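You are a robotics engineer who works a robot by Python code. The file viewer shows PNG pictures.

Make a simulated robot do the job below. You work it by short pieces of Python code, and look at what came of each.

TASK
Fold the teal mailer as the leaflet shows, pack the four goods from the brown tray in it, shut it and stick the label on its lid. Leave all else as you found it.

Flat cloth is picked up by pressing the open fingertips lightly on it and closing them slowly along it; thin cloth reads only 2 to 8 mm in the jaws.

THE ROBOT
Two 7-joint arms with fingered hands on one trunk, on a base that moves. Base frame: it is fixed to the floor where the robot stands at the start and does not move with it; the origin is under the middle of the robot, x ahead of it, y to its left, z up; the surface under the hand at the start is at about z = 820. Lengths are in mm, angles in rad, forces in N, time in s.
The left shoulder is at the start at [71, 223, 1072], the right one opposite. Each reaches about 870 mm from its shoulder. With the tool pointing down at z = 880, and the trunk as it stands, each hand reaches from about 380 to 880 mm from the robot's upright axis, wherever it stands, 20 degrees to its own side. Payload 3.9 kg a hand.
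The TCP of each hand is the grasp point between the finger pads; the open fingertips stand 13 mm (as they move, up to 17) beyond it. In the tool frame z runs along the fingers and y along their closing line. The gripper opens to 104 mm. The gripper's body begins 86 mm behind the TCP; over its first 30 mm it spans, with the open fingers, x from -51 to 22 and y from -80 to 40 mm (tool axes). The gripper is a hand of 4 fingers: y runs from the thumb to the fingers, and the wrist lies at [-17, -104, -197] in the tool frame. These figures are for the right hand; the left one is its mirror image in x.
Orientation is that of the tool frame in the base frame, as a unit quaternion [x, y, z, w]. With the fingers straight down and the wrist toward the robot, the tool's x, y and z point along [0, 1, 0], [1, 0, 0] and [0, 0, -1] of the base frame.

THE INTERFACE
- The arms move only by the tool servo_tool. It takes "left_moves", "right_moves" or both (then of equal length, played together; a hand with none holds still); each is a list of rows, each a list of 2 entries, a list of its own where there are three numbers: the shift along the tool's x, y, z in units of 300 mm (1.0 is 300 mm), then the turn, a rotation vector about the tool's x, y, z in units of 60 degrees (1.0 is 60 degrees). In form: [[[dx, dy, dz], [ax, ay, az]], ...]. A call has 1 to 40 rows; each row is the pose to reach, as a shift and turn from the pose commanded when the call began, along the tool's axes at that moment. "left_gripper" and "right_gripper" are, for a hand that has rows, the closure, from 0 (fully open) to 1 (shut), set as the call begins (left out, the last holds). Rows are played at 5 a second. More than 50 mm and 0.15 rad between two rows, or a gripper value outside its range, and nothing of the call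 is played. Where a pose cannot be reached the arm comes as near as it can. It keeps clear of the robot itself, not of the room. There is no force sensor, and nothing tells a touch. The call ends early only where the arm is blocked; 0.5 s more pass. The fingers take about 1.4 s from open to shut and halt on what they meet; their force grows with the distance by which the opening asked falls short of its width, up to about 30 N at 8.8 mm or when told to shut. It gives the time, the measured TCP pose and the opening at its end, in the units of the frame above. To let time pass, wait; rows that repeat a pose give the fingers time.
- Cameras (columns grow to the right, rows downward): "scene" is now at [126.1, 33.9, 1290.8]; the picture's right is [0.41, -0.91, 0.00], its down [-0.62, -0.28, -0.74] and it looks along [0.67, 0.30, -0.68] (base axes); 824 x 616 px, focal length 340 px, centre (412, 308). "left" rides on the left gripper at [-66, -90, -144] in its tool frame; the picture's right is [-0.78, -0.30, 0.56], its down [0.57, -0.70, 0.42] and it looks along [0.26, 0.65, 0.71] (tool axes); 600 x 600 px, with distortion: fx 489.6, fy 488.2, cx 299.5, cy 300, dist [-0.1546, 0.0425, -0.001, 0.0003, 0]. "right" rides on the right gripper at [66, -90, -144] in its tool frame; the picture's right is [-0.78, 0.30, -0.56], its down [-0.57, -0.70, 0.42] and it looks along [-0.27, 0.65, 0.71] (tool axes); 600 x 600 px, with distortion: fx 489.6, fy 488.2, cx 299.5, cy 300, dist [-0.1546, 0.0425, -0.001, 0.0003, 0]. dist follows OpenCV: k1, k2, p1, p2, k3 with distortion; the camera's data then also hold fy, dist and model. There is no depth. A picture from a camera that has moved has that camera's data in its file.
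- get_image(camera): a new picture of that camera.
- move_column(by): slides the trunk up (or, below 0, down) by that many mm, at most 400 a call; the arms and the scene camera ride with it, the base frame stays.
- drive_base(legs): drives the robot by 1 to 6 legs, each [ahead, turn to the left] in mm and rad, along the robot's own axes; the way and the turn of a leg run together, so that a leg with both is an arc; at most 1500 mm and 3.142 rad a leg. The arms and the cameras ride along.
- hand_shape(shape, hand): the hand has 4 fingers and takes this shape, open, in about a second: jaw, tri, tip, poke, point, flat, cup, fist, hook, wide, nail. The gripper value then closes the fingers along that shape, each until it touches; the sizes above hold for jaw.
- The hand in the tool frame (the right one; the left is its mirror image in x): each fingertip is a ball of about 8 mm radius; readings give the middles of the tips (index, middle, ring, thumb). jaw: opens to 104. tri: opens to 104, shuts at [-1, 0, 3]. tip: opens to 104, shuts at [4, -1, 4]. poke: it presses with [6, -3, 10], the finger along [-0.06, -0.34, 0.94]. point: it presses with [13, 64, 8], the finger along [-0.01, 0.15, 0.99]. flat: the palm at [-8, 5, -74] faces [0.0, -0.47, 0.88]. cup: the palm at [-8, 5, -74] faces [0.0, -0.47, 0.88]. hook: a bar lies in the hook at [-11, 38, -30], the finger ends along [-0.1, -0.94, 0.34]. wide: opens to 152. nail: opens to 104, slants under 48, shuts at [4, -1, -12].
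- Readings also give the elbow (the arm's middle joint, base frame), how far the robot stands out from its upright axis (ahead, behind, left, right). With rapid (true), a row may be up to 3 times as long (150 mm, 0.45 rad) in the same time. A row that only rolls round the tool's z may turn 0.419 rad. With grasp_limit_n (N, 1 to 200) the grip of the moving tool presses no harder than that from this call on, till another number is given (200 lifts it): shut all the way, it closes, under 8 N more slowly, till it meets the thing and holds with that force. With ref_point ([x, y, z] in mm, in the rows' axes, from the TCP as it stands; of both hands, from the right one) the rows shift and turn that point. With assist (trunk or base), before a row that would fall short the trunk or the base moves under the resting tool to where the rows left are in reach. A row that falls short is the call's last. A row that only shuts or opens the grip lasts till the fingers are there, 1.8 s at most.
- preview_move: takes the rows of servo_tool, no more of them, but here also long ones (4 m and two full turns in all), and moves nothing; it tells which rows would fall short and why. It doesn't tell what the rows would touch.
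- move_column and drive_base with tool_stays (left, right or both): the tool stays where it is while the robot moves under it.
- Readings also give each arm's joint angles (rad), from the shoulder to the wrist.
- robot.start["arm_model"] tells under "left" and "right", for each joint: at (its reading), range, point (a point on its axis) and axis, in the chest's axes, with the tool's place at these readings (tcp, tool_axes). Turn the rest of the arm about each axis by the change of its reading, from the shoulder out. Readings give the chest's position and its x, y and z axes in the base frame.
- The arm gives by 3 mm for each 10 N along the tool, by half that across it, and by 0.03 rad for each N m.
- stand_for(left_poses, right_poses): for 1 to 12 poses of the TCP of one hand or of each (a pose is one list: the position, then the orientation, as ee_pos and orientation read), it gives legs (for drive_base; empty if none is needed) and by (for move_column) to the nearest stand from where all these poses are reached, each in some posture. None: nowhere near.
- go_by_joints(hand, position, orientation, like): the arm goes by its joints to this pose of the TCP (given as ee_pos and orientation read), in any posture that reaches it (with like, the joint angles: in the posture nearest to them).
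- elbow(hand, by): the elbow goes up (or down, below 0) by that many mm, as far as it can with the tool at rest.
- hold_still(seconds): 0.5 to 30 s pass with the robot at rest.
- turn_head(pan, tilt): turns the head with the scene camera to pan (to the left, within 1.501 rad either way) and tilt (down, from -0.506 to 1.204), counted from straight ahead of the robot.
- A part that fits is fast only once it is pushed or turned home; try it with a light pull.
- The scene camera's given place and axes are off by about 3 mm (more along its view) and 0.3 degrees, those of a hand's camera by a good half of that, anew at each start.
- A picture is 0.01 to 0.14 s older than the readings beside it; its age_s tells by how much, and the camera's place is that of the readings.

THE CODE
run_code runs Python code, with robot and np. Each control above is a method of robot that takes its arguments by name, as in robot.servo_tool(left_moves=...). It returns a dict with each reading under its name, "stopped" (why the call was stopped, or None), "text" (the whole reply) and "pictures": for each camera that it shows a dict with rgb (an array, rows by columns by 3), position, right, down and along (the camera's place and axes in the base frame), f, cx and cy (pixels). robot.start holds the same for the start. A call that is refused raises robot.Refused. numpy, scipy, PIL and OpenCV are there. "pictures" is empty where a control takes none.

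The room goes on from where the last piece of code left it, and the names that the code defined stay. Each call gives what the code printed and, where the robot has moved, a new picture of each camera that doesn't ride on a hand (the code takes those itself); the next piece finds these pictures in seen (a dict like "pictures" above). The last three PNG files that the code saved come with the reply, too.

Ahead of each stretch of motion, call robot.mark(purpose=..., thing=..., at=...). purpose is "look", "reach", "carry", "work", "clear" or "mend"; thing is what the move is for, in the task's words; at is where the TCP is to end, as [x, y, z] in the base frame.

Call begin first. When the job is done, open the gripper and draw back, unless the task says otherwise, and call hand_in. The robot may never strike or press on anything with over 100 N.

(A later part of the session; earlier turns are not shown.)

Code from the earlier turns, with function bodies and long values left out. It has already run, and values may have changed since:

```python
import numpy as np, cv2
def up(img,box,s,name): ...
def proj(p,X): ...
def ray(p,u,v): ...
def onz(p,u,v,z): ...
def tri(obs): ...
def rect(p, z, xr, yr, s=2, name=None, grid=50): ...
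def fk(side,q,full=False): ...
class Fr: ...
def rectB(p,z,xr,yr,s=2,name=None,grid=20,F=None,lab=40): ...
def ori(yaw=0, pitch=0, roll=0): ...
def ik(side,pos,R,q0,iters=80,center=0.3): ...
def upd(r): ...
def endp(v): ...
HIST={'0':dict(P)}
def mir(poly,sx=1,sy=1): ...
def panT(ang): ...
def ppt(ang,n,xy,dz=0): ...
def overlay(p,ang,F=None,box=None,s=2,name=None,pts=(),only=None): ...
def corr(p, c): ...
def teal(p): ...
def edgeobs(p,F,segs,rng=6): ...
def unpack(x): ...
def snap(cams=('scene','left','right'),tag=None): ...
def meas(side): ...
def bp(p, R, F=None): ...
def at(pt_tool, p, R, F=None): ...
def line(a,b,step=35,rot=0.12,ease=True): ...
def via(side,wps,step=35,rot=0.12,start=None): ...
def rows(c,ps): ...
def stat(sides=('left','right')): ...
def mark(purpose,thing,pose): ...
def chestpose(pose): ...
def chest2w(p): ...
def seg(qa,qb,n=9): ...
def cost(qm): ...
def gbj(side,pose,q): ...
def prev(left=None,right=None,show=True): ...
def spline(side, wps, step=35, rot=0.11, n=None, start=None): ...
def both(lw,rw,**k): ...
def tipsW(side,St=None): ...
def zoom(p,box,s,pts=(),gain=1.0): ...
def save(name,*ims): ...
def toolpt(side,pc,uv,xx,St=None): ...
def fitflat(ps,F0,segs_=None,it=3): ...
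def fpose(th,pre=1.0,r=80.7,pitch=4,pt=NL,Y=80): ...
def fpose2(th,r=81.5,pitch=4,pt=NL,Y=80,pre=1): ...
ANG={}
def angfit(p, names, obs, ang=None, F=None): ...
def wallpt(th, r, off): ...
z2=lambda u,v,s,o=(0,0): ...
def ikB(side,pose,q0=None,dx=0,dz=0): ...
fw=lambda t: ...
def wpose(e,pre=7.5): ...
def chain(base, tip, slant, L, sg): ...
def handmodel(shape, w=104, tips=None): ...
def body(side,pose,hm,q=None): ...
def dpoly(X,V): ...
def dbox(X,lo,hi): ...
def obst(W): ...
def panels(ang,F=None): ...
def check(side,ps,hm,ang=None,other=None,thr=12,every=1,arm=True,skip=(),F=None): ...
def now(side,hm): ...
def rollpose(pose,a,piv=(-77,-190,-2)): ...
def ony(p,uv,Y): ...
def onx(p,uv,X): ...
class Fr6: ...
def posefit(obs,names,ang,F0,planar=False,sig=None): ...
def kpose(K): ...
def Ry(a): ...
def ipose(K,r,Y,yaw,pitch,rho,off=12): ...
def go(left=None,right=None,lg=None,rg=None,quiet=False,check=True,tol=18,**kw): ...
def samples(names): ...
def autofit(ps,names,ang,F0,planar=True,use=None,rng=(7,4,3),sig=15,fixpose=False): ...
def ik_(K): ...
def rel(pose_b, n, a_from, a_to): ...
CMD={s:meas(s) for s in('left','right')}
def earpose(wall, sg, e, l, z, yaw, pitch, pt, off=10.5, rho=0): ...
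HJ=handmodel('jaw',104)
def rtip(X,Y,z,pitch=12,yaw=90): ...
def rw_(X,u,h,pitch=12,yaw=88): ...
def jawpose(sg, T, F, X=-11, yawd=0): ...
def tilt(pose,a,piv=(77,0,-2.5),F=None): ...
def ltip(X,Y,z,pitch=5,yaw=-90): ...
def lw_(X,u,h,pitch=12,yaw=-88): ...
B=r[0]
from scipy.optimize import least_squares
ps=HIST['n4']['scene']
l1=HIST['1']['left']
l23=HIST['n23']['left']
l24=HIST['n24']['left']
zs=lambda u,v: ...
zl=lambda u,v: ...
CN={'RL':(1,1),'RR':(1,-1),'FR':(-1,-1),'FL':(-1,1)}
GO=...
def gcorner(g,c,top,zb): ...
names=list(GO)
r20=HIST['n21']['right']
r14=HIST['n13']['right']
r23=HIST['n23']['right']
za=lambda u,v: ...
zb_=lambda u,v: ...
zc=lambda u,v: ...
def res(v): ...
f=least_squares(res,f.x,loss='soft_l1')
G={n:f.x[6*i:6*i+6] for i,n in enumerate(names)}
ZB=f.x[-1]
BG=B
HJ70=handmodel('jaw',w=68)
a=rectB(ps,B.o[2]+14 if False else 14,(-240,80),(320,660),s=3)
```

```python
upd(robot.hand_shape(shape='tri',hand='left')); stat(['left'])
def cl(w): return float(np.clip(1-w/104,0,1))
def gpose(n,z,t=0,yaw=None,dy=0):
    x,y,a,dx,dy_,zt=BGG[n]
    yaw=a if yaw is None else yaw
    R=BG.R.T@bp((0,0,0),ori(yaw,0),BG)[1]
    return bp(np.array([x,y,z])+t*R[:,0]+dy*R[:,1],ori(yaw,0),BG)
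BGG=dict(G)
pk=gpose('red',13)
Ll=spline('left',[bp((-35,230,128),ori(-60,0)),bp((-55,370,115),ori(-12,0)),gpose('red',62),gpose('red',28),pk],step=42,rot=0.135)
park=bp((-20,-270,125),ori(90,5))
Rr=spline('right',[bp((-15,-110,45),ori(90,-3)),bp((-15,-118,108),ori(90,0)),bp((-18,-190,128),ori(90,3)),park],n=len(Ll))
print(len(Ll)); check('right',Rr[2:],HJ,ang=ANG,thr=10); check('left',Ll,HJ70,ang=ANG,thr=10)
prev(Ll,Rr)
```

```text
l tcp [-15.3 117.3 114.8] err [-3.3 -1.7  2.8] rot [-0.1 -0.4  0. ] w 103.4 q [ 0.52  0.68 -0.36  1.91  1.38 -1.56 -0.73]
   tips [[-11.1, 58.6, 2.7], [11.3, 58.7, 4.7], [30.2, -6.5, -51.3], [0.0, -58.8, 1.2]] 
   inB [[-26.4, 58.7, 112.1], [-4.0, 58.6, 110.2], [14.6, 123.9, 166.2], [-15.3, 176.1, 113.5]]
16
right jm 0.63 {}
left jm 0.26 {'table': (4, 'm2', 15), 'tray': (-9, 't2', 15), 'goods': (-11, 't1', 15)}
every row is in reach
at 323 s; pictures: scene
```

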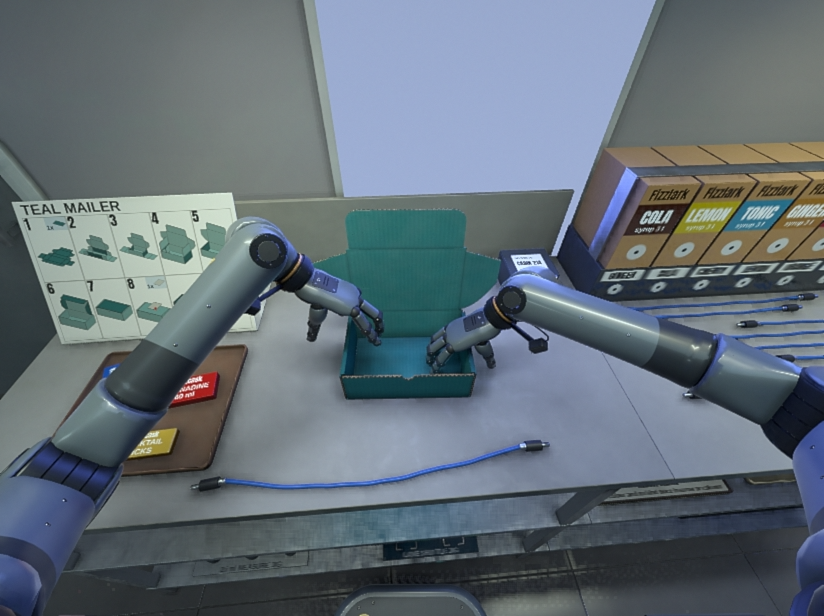

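```python
Ll=spline('left',[bp((-35,230,128),ori(-60,0)),bp((-55,370,112),ori(-12,0)),gpose('red',70),gpose('red',42)],step=42,rot=0.135)
Rr=spline('right',[bp((-15,-110,45),ori(90,-3)),bp((-15,-118,108),ori(90,0)),bp((-18,-190,128),ori(90,3)),park],n=len(Ll))
mark('reach','red grenadine carton',pk)
go(left=Ll,right=Rr,lg=cl(72))
pics=snap(['scene','left','right'],'n32')
def gpts(n): return [BG.w(gcorner(BGG[n],c,t,ZB)) for c in CN for t in (0,1)]
allp=sum([gpts(n) for n in BGG],[])
save('/tmp/a.png',zoom(pics['left'],(0,0,600,600),1.6,pts=allp,gain=1.2))
r=autofit([pics['scene'],pics['right']],['K','lid'],ANG,B,planar=True)
save('/tmp/b.png',overlay(pics['scene'],r[1],r[0],box=(230,190,610,460),s=3))
```

```text
l tcp [-57.9 433.4  42.8] err [0.4 0.6 0.8] rot [-0.   0.2 -0. ] w 74.3 q [-0.25  0.66  0.14  2.11  0.46 -1.24  0.41]
   tips [[-11.7, 44.1, 4.1], [11.4, 44.3, 2.9], [28.6, -7.4, -53.6], [0.4, -44.3, 3.3]] 
   inB [[-12.4, 431.4, 38.5], [-17.1, 454.0, 39.7], [-71.1, 459.8, 96.4], [-101.3, 424.3, 39.6]]
r tcp [ -19.7 -272.1  124.4] err [ 0.3 -2.1 -0.6] rot [-0.1  0.2  0.1] w 93.8 q [ 0.68  1.32 -0.66  1.72  2.11 -1.28 -1.2 ]
   tips [[12.0, 59.7, 4.1], [-11.2, 59.8, 4.2], [-34.9, 59.8, 0.7], [0.0, -60.3, 0.8]] 
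   inB [[-31.8, -212.3, 125.5], [-8.6, -212.1, 125.3], [15.1, -212.4, 128.7], [-19.6, -332.1, 118.4]]
pose [ 1.1  3.6 -0.9] {'K': (87.6, 0), 'lid': (-2.3, 2)} n [262, 223] med 0.51
at 329 s; pictures: scene, a.png, b.png
```

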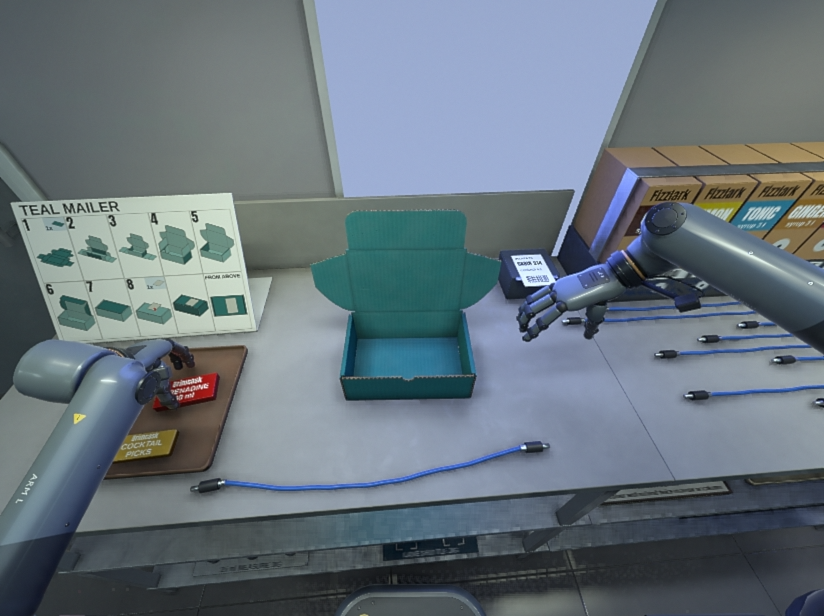

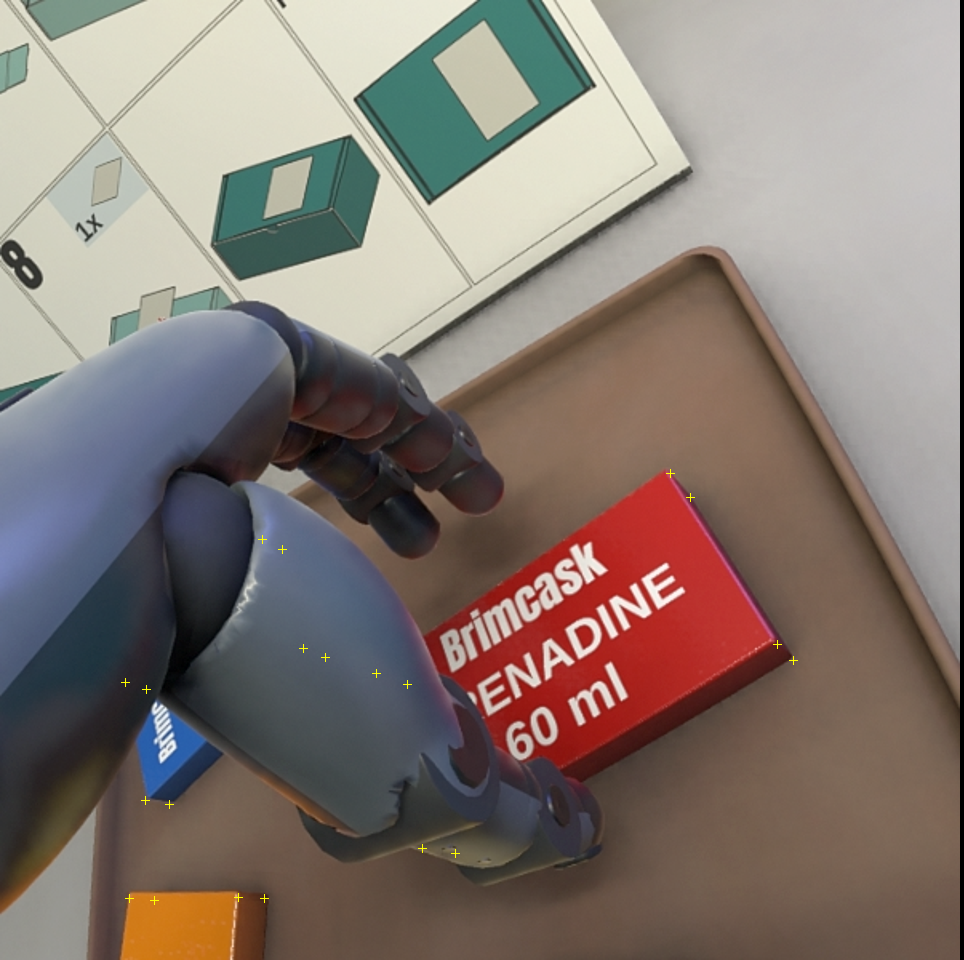

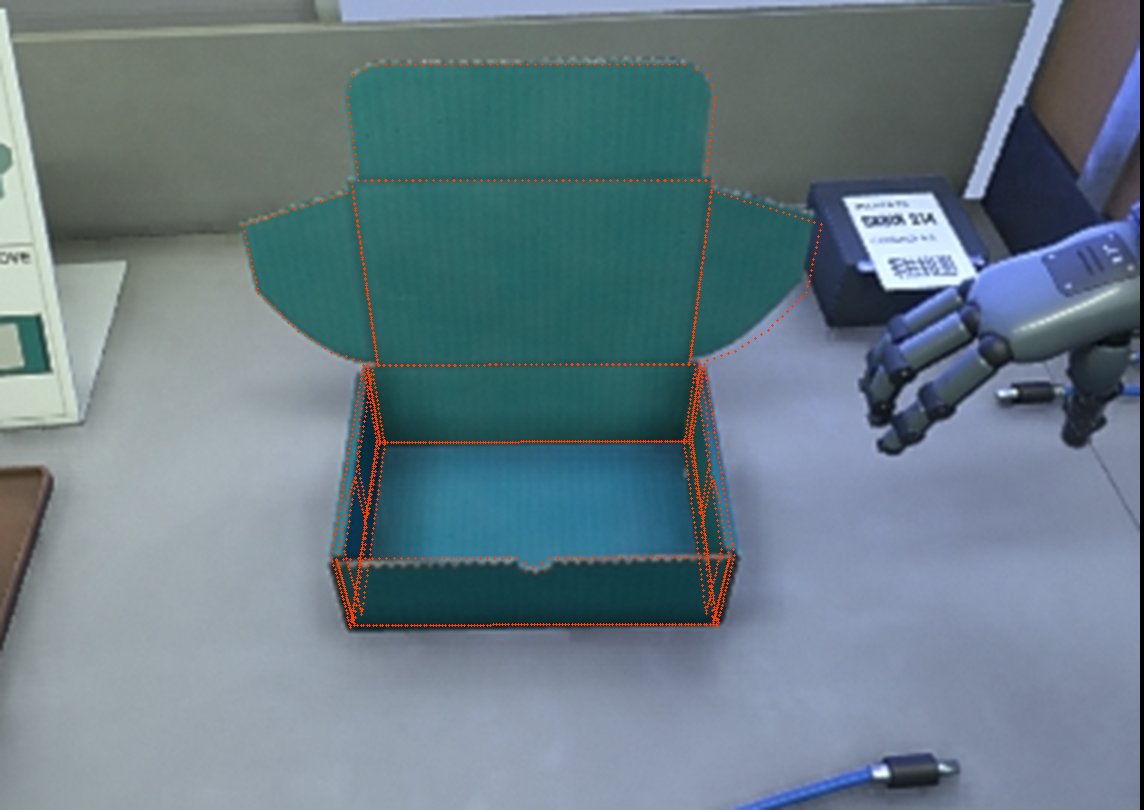

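```python
B=r[0]; ANG.update({'K':86,'lid':0})
pk=gpose('red',13.5)
go(left=[gpose('red',22),pk])
go(left=[pk],lg=1.0,grasp_limit_n=12)
pics=snap(['left'],'n33')
save('/tmp/a.png',zoom(pics['left'],(0,0,600,600),1.6,pts=allp,gain=1.2))
```

```text
l tcp [-68.1 427.8  16.1] err [-2.3 -0.4  2.6] rot [-0.   0.2 -0. ] w 74.3 q [-0.26  0.63  0.1   2.06  0.42 -1.17  0.4 ]
   tips [[-11.7, 44.1, 4.1], [11.4, 44.3, 2.9], [28.6, -7.4, -53.6], [0.4, -44.3, 3.3]] 
   inB [[-22.5, 426.5, 11.8], [-27.5, 449.0, 13.0], [-81.6, 454.0, 69.7], [-111.3, 418.1, 12.9]]
l tcp [-68.1 427.8  16.1] err [-2.3 -0.5  2.6] rot [-0.   0.2 -0. ] w 49.5 q [-0.26  0.63  0.1   2.06  0.42 -1.17  0.4 ]
   tips [[-9.6, 32.5, 3.8], [11.1, 32.5, 4.2], [30.8, -7.4, -59.6], [0.2, -33.9, 2.7]] 
   inB [[-34.3, 425.9, 12.2], [-39.1, 446.0, 11.8], [-82.2, 456.1, 75.7], [-101.2, 420.2, 13.5]]
at 334 s; pictures: scene, a.png
```

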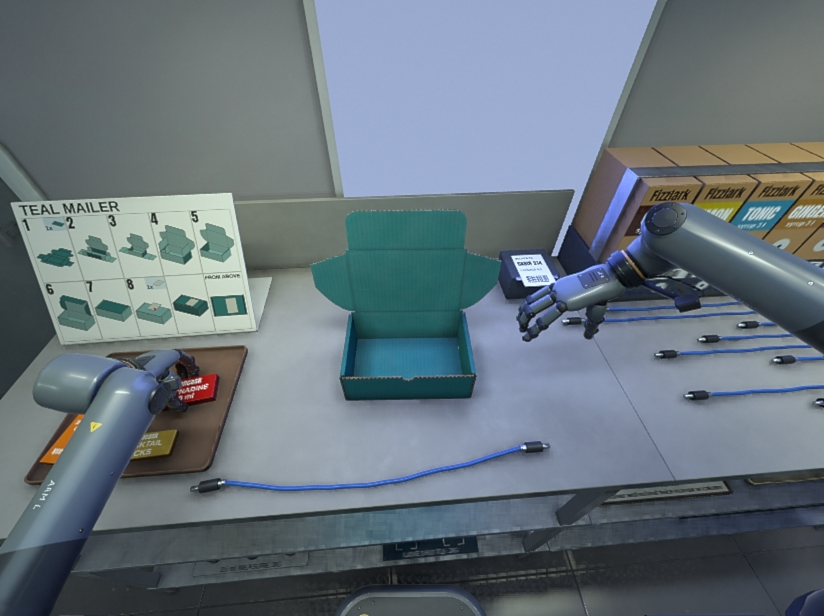

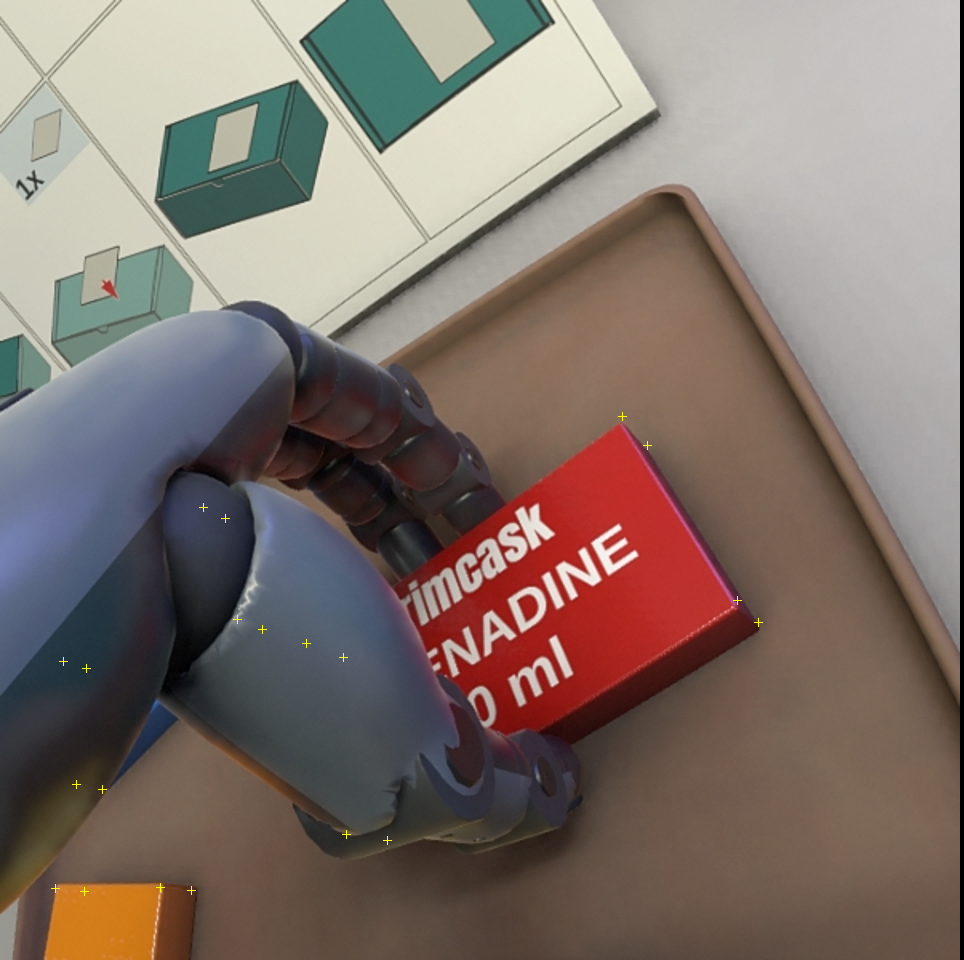

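```python
def carry(n_,yaw0,Xp,Yp,zp):
    p0=B.l(CMD['left'][0]); R0=CMD['left'][1]
    W=[(CMD['left'][0]+np.array([0,0,45.]),R0),
       bp((0.6*p0[0]-10,0.72*p0[1],118),ori(yaw0+0.3*(-90-yaw0),0)),
       bp((0.1*p0[0],175,126),ori(yaw0+0.8*(-90-yaw0),0)),
       bp((Xp,Yp+22,116),ori(-90,0)),bp((Xp,Yp,72),ori(-90,0)),bp((Xp,Yp,zp+10),ori(-90,0))]
    return spline('left',W,step=42,rot=0.135)+[bp((Xp,Yp,zp),ori(-90,0))]
Ll=carry('red',13,17,39,11.5)
for p_ in Ll: print(np.round(B.l(p_[0])),end='')
check('left',Ll,handmodel('jaw',w=52),ang=ANG,thr=10,skip=('base',))
mark('carry','red grenadine carton',Ll[-1])
go(left=Ll)
pics=snap(['scene','left','right'],'n34')
save('/tmp/a.png',overlay(pics['left'],ANG,B,s=1.5),overlay(pics['right'],ANG,B,s=1.5))
```

```text
[-66. 428.  48.][-65. 425.  69.][-63. 405.  87.][-59. 372. 103.][-54. 334. 114.][-49. 304. 118.][-43. 282. 121.][-37. 263. 123.][-30. 244. 124.][-23. 226. 125.][-15. 204. 126.][ -8. 179. 126.][  2. 141. 125.][ 12.  95. 122.][ 17.  62. 116.][17. 42. 87.][17. 39. 53.][17. 39. 22.][17. 39. 12.]left jm 0.23 {'table': (2, 'm2', 18), 'goods': (0, 'm2', 0), 'wL': (7, 'wrist', 18), 'iL': (9, 't0', 18)}
l tcp [16.1 38.5 14.5] err [-0.9 -0.5  3. ] rot [-0.1  0.2 -0.2] w 49.1 q [ 0.61  0.5  -0.61  1.59  1.24 -1.34 -0.83]
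   tips [[-9.6, 32.5, 3.8], [11.1, 32.5, 4.2], [30.5, -3.8, -63.8], [0.2, -33.9, 2.7]] 
   inB [[6.4, 6.0, 10.8], [27.1, 5.9, 10.3], [46.8, 42.3, 78.1], [16.4, 72.3, 11.7]]
at 340 s; pictures: scene, a.png
```

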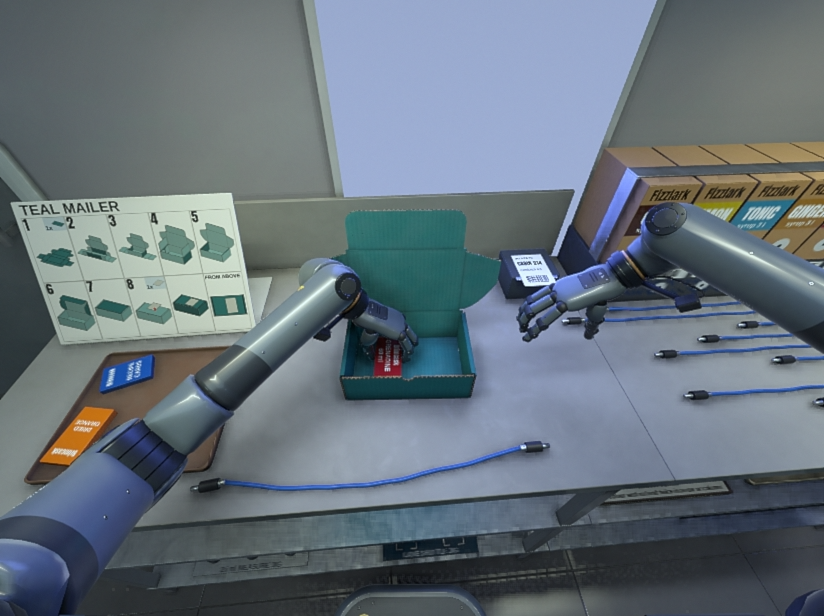

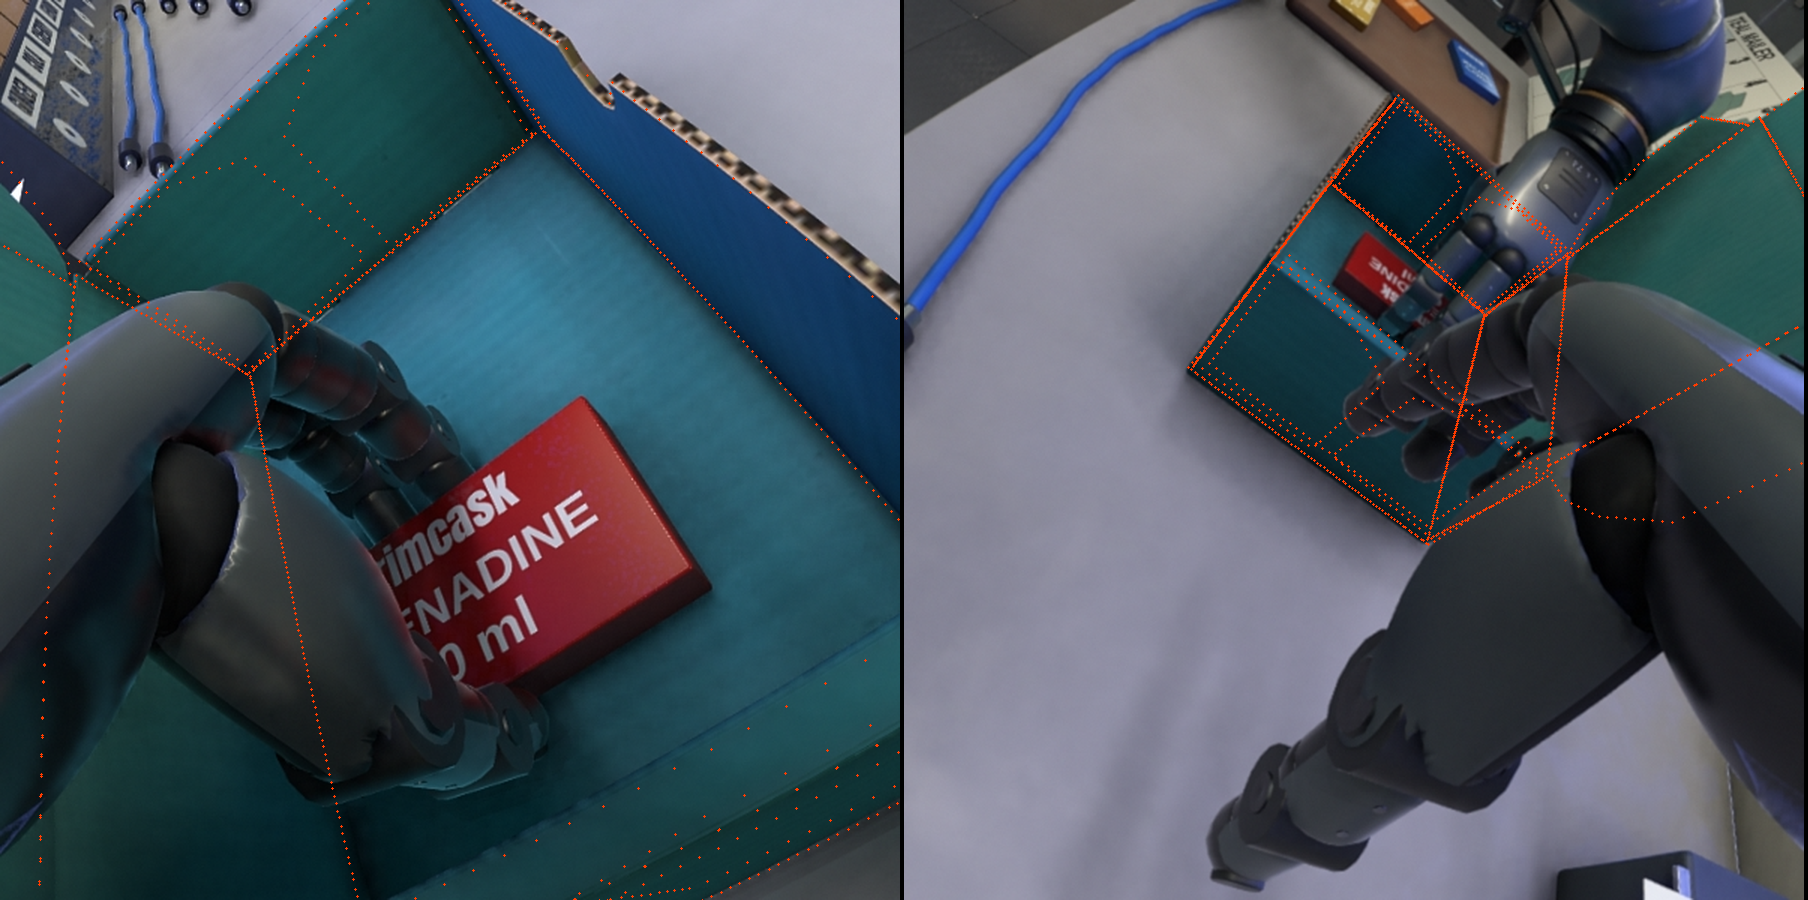

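```python
def release(w):
    c=CMD['left']; go(left=[c],lg=cl(w),grasp_limit_n=200)
def toGood(hover,Yp,yaw1):
    p0=B.l(CMD['left'][0]); p1=B.l(hover[0])
    W=[bp((p0[0],p0[1],70),ori(-90,0)),bp((p0[0]-3,Yp+22,114),ori(-90,0)),
       bp((0.15*p1[0],190,122),ori(-90+0.2*(yaw1+90),0)),
       bp((0.7*p1[0],0.78*p1[1],92),ori(-90+0.72*(yaw1+90),0)),
       (hover[0]+np.array([0,0,16.]),hover[1]),hover]
    return spline('left',W,step=44,rot=0.14)
hov=gpose('yellow',36,dy=1)
Ll=toGood(hov,39,7)
print(len(Ll)); prev(Ll,None)
```

```text
18
every row is in reach
at 342 s; pictures: scene
```

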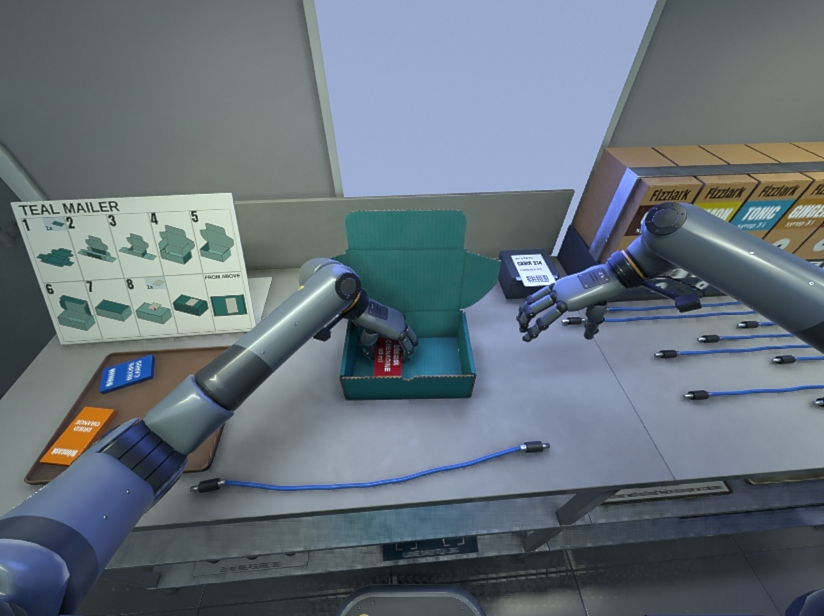

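```python
mark('clear','red grenadine carton',Ll[3])
release(60)
mark('reach','yellow cocktail picks carton',gpose('yellow',13))
go(left=Ll)
pics=snap(['scene','left','right'],'n35')
save('/tmp/a.png',zoom(pics['left'],(0,0,600,600),1.6,pts=allp,gain=1.2))
r=autofit([pics['scene'],pics['right']],['K','lid'],ANG,B,planar=True)
save('/tmp/b.png',overlay(pics['scene'],r[1],r[0],box=(230,190,610,460),s=3))
```

```text
l tcp [16.1 38.7 14. ] err [-0.9 -0.3  2.5] rot [-0.1  0.1 -0.1] w 62.2 q [ 0.61  0.5  -0.61  1.59  1.24 -1.34 -0.83]
   tips [[-10.1, 37.3, 4.5], [10.5, 38.5, 2.8], [30.5, -3.8, -63.8], [0.0, -41.2, 2.7]] 
   inB [[6.0, 1.4, 9.6], [26.6, 0.2, 11.2], [46.8, 42.6, 77.7], [16.2, 79.9, 11.2]]
l tcp [-170.9  458.3   38.1] err [-0.2  0.1  2.1] rot [-0.1 -0.1 -0.2] w 61.0 q [-0.59  0.54  0.38  2.3   0.65 -1.16  0.1 ]
   tips [[-10.0, 37.5, 3.9], [11.2, 36.5, 4.2], [29.4, -7.0, -54.0], [-0.3, -39.2, 1.5]] 
   inB [[-132.4, 453.3, 34.2], [-136.1, 474.2, 33.9], [-181.7, 486.6, 92.0], [-209.7, 452.9, 36.5]]
pose [-0.3  1.  -0.2] {'K': (87.6, 4), 'lid': (-2.3, 2)} n [278, 215] med 0.46
at 351 s; pictures: scene, a.png, b.png
```

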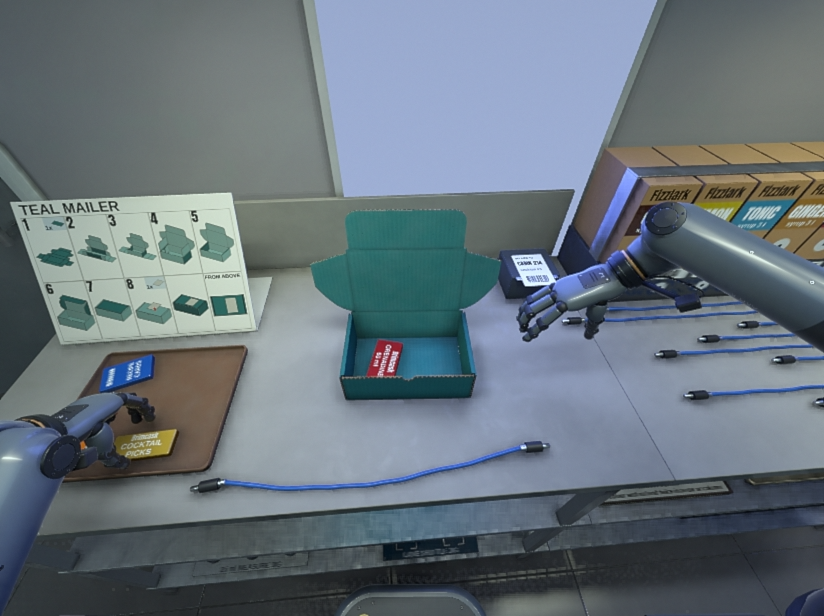

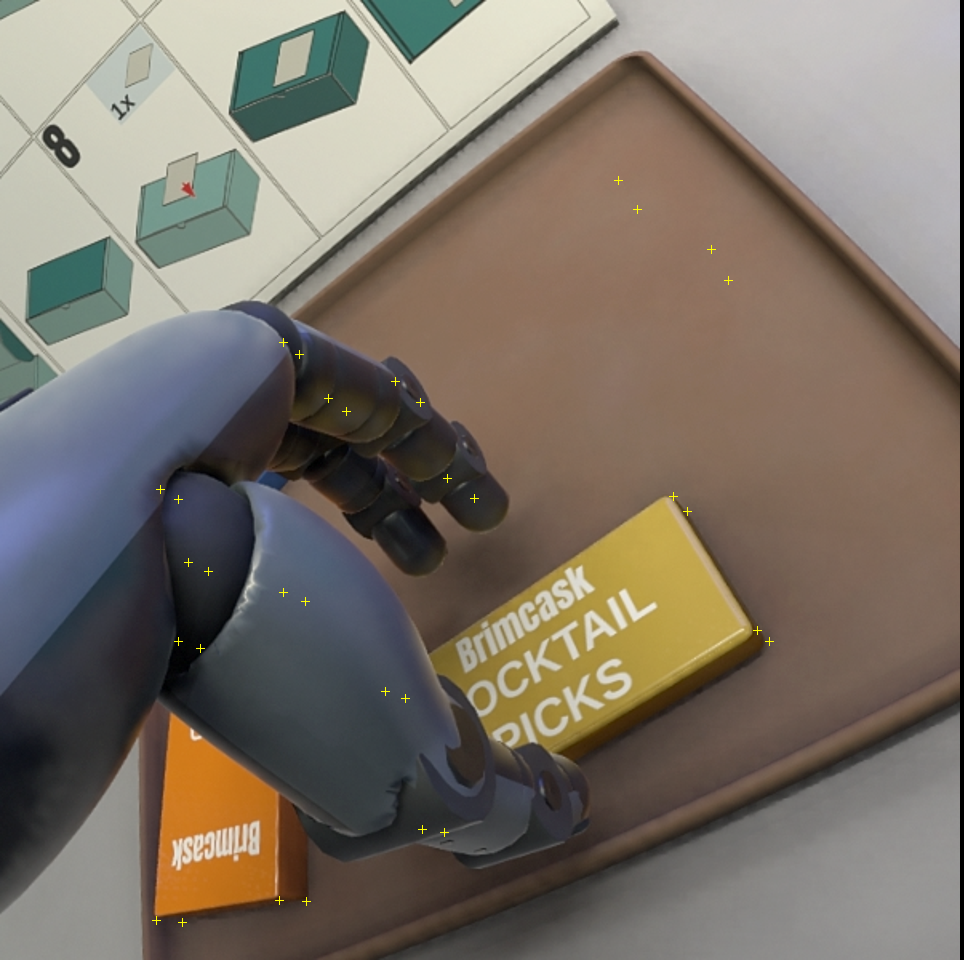

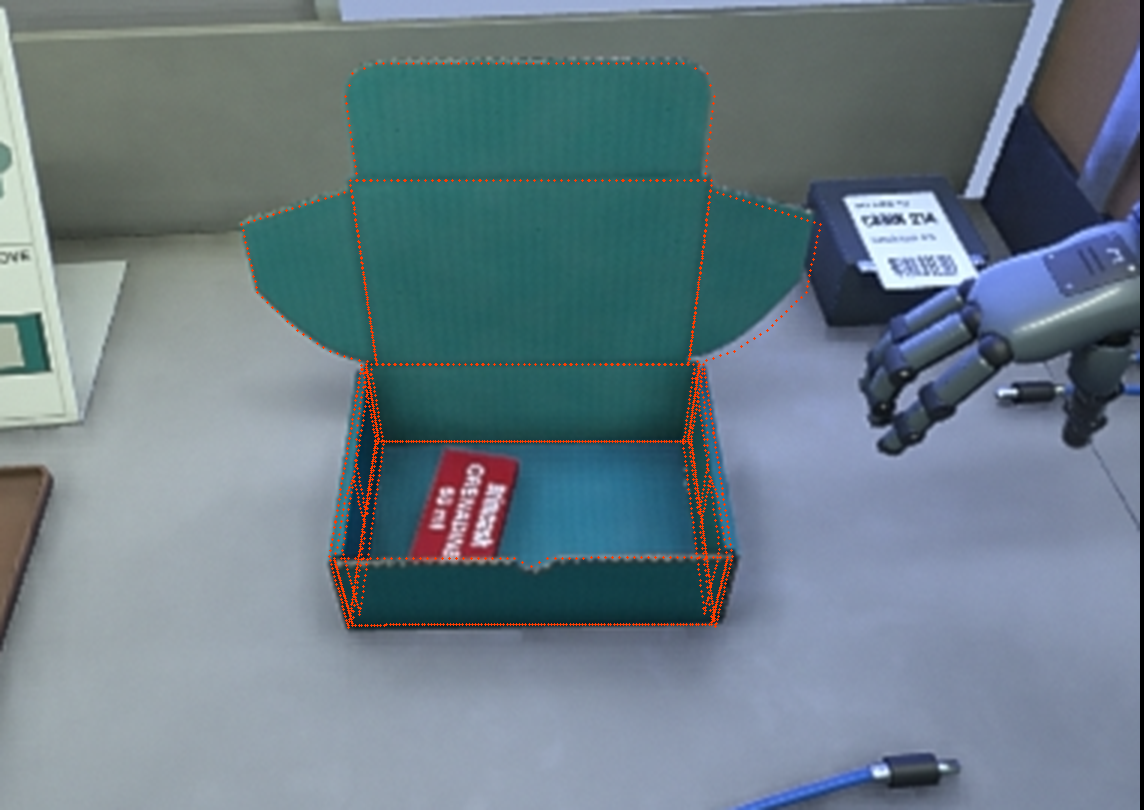

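```python
B=r[0]
cs=[B.l(onz(pics['scene'],*z2(u,v,3,(230,190)),B.o[2]+15)) for u,v in [(445,450),(518,458),(412,556),(497,556)]]
print(np.round(cs))
pk=gpose('yellow',13,dy=1)
go(left=[gpose('yellow',22,dy=1),pk],lg=cl(54))
go(left=[pk],lg=1.0,grasp_limit_n=12)
pics=snap(['left'],'n36')
save('/tmp/a.png',zoom(pics['left'],(0,0,600,600),1.6,pts=allp,gain=1.2))
```

```text
[[ 56.  64.  15.]
 [ 49.  11.  15.]
 [-34.  81.  15.]
 [-35.  24.  15.]]
l tcp [-171.1  456.5   15.3] err [ 0.5 -0.3  2.3] rot [-0.1 -0.2 -0.2] w 49.1 q [-0.59  0.52  0.34  2.26  0.63 -1.11  0.08]
   tips [[-10.1, 32.5, 4.4], [10.5, 32.7, 3.4], [29.4, -7.0, -54.0], [-0.5, -32.0, 3.8]] 
   inB [[-137.5, 450.9, 11.0], [-140.1, 471.3, 11.9], [-182.2, 484.9, 69.2], [-202.7, 451.7, 11.4]]
l tcp [-171.1  456.5   15.2] err [ 0.5 -0.3  2.2] rot [-0.  -0.3 -0.2] w 42.3 q [-0.59  0.52  0.34  2.26  0.62 -1.11  0.08]
   tips [[-9.2, 28.4, 4.2], [11.1, 28.2, 3.8], [29.4, -7.0, -54.0], [-0.1, -31.2, 2.4]] 
   inB [[-141.7, 451.2, 11.1], [-144.6, 471.3, 11.5], [-182.2, 484.8, 69.1], [-202.0, 452.3, 12.6]]
at 356 s; pictures: scene, a.png
```

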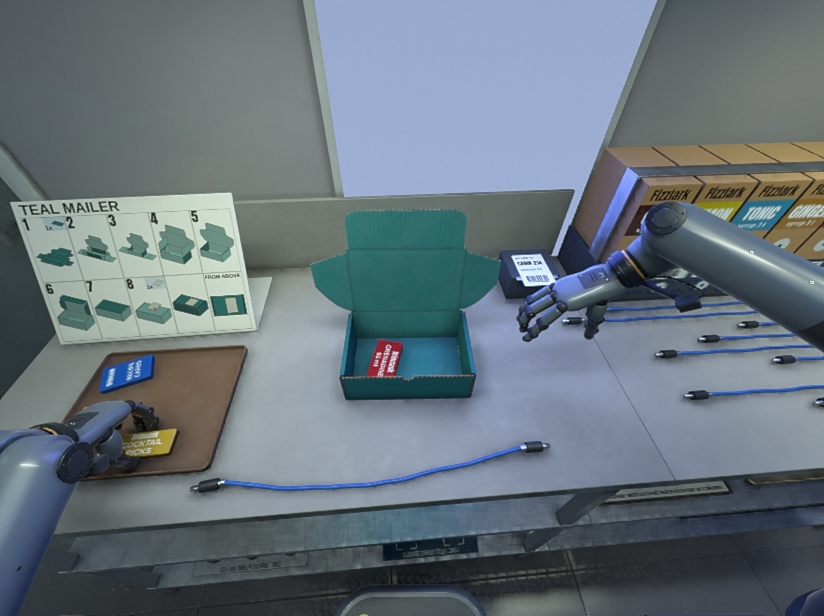

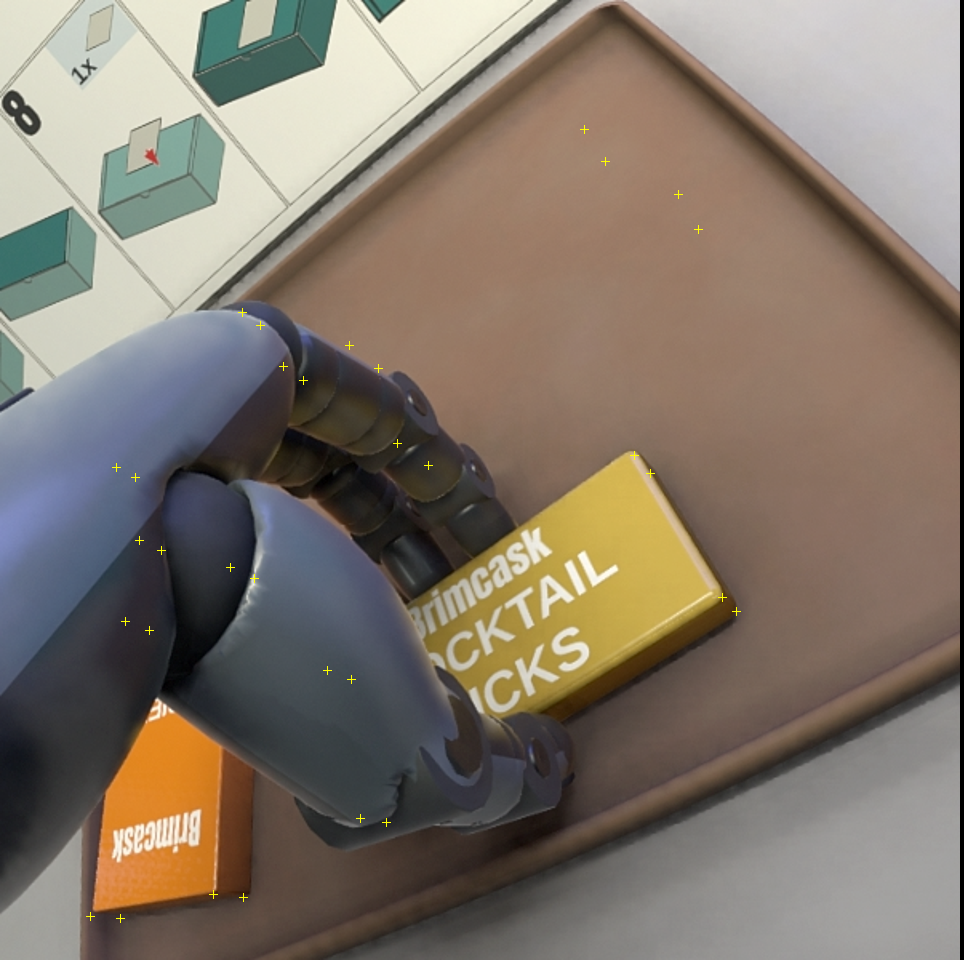

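```python
p=HIST['n34']['left']
print([np.round(B.l(onz(p,u/1.5,v/1.5,B.o[2]+15.5))).tolist() for u,v in [(583,397),(694,564)]])
pp=snap(['scene','right'],'n36b')
save('/tmp/a.png',zoom(HIST['n34']['scene'],(350,325,430,400),9,gain=1.4),zoom(pp['scene'],(350,325,430,400),9,gain=1.4))
save('/tmp/b.png',zoom(HIST['n34']['right'],(250,100,400,250),5,gain=1.4),zoom(pp['right'],(250,100,400,250),5,gain=1.4))
for p_ in Ll[:6]: print(np.round(B.l(p_[0]),1),np.round(B.R.T@p_[1][:,1],2))
```

```text
[[-36.0, 10.0, 16.0], [-38.0, 64.0, 16.0]]
[17.2 38.  42.3] [ 0. -1.  0.]
[17.2 38.3 74. ] [ 0. -1.  0.]
[ 15.1  53.9 109.9] [ 0. -1.  0.]
[  9.7  80.2 117.1] [ 0.07 -1.    0.  ]
[ -1.7 120.1 120.1] [ 0.17 -0.99  0.  ]
[-16.4 164.1 121.7] [ 0.27 -0.96  0.  ]
at 358 s; pictures: a.png, b.png
```

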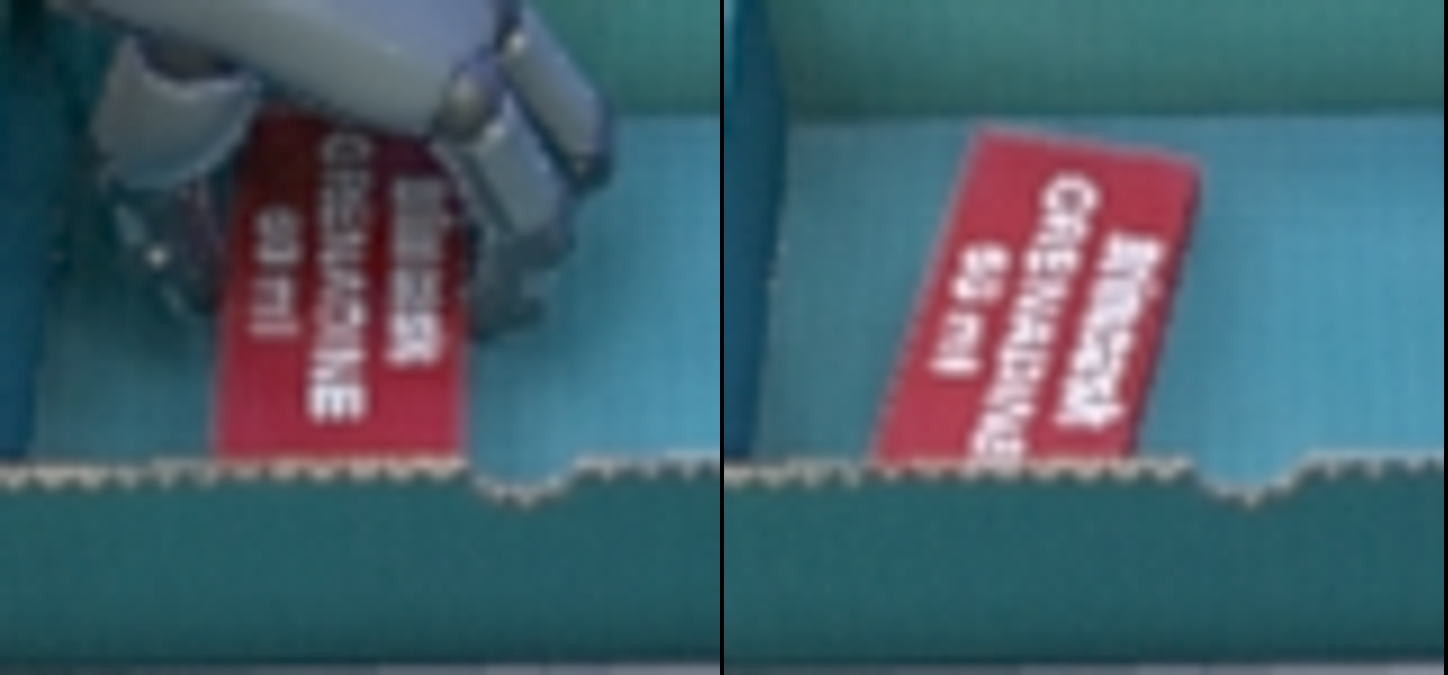

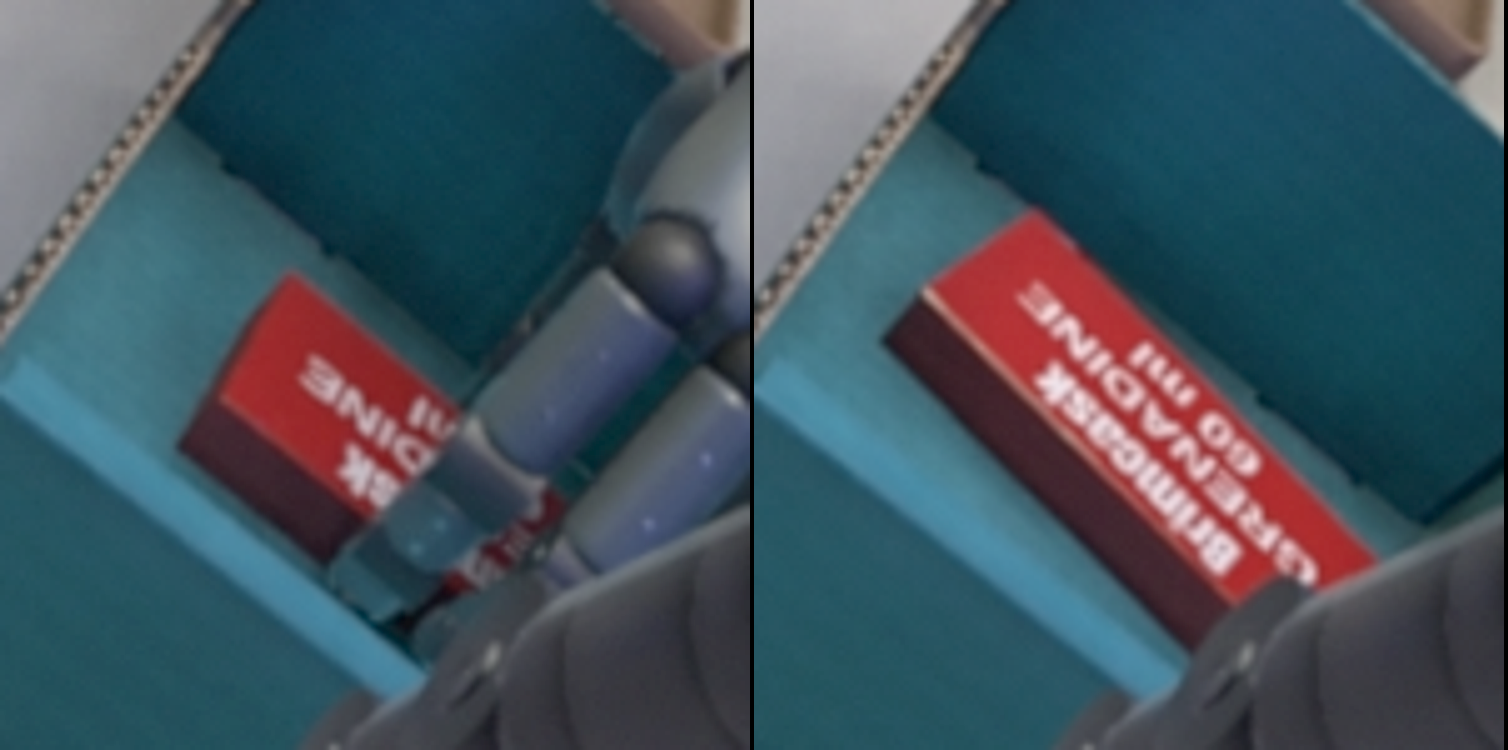

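```python
def carry(yaw0,Xp,Yp,zp,yawp=-90,lift=45,zmid=118):
    p0=B.l(CMD['left'][0]); R0=CMD['left'][1]
    W=[(CMD['left'][0]+np.array([0,0,lift*1.]),R0),
       bp((0.6*p0[0]-10,0.72*p0[1],zmid),ori(yaw0+0.35*(yawp-yaw0),0)),
       bp((0.1*p0[0],175,126),ori(yaw0+0.8*(yawp-yaw0),0)),
       bp((Xp,Yp+22,116),ori(yawp,0)),bp((Xp,Yp,72),ori(yawp,0)),bp((Xp,Yp,zp+10),ori(yawp,0))]
    return spline('left',W,step=42,rot=0.135)+[bp((Xp,Yp,zp),ori(yawp,0))]
Ll=carry(8,7,44,25.5,yawp=-95,lift=32,zmid=100)
check('left',Ll,handmodel('jaw',w=56),ang=ANG,thr=10,skip=('base',))
mark('carry','yellow cocktail picks carton',Ll[-1])
go(left=Ll)
pics=snap(['scene','left','right'],'n37')
save('/tmp/a.png',zoom(pics['left'],(0,0,600,600),1.5),zoom(pics['right'],(250,100,400,250),6,gain=1.4))
```

```text
left jm 0.12 {'goods': (-4, 'm2', 0), 'wL': (9, 'wrist', 18), 'pL': (5, 't0', 17), 'iL': (3, 't0', 18)}
l tcp [ 5.4 43.5 29.4] err [-1.6 -0.5  3.9] rot [-0.1 -0.  -0.1] w 39.5 q [ 0.63  0.54 -0.61  1.63  1.32 -1.39 -0.89]
   tips [[-9.2, 28.4, 4.2], [11.5, 28.8, 2.9], [30.0, -3.6, -64.4], [-0.9, -29.3, 2.3]] 
   inB [[-6.3, 16.0, 25.2], [14.3, 13.8, 26.5], [35.6, 44.5, 93.8], [7.1, 72.7, 27.0]]
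at 364 s; pictures: scene, a.png
```

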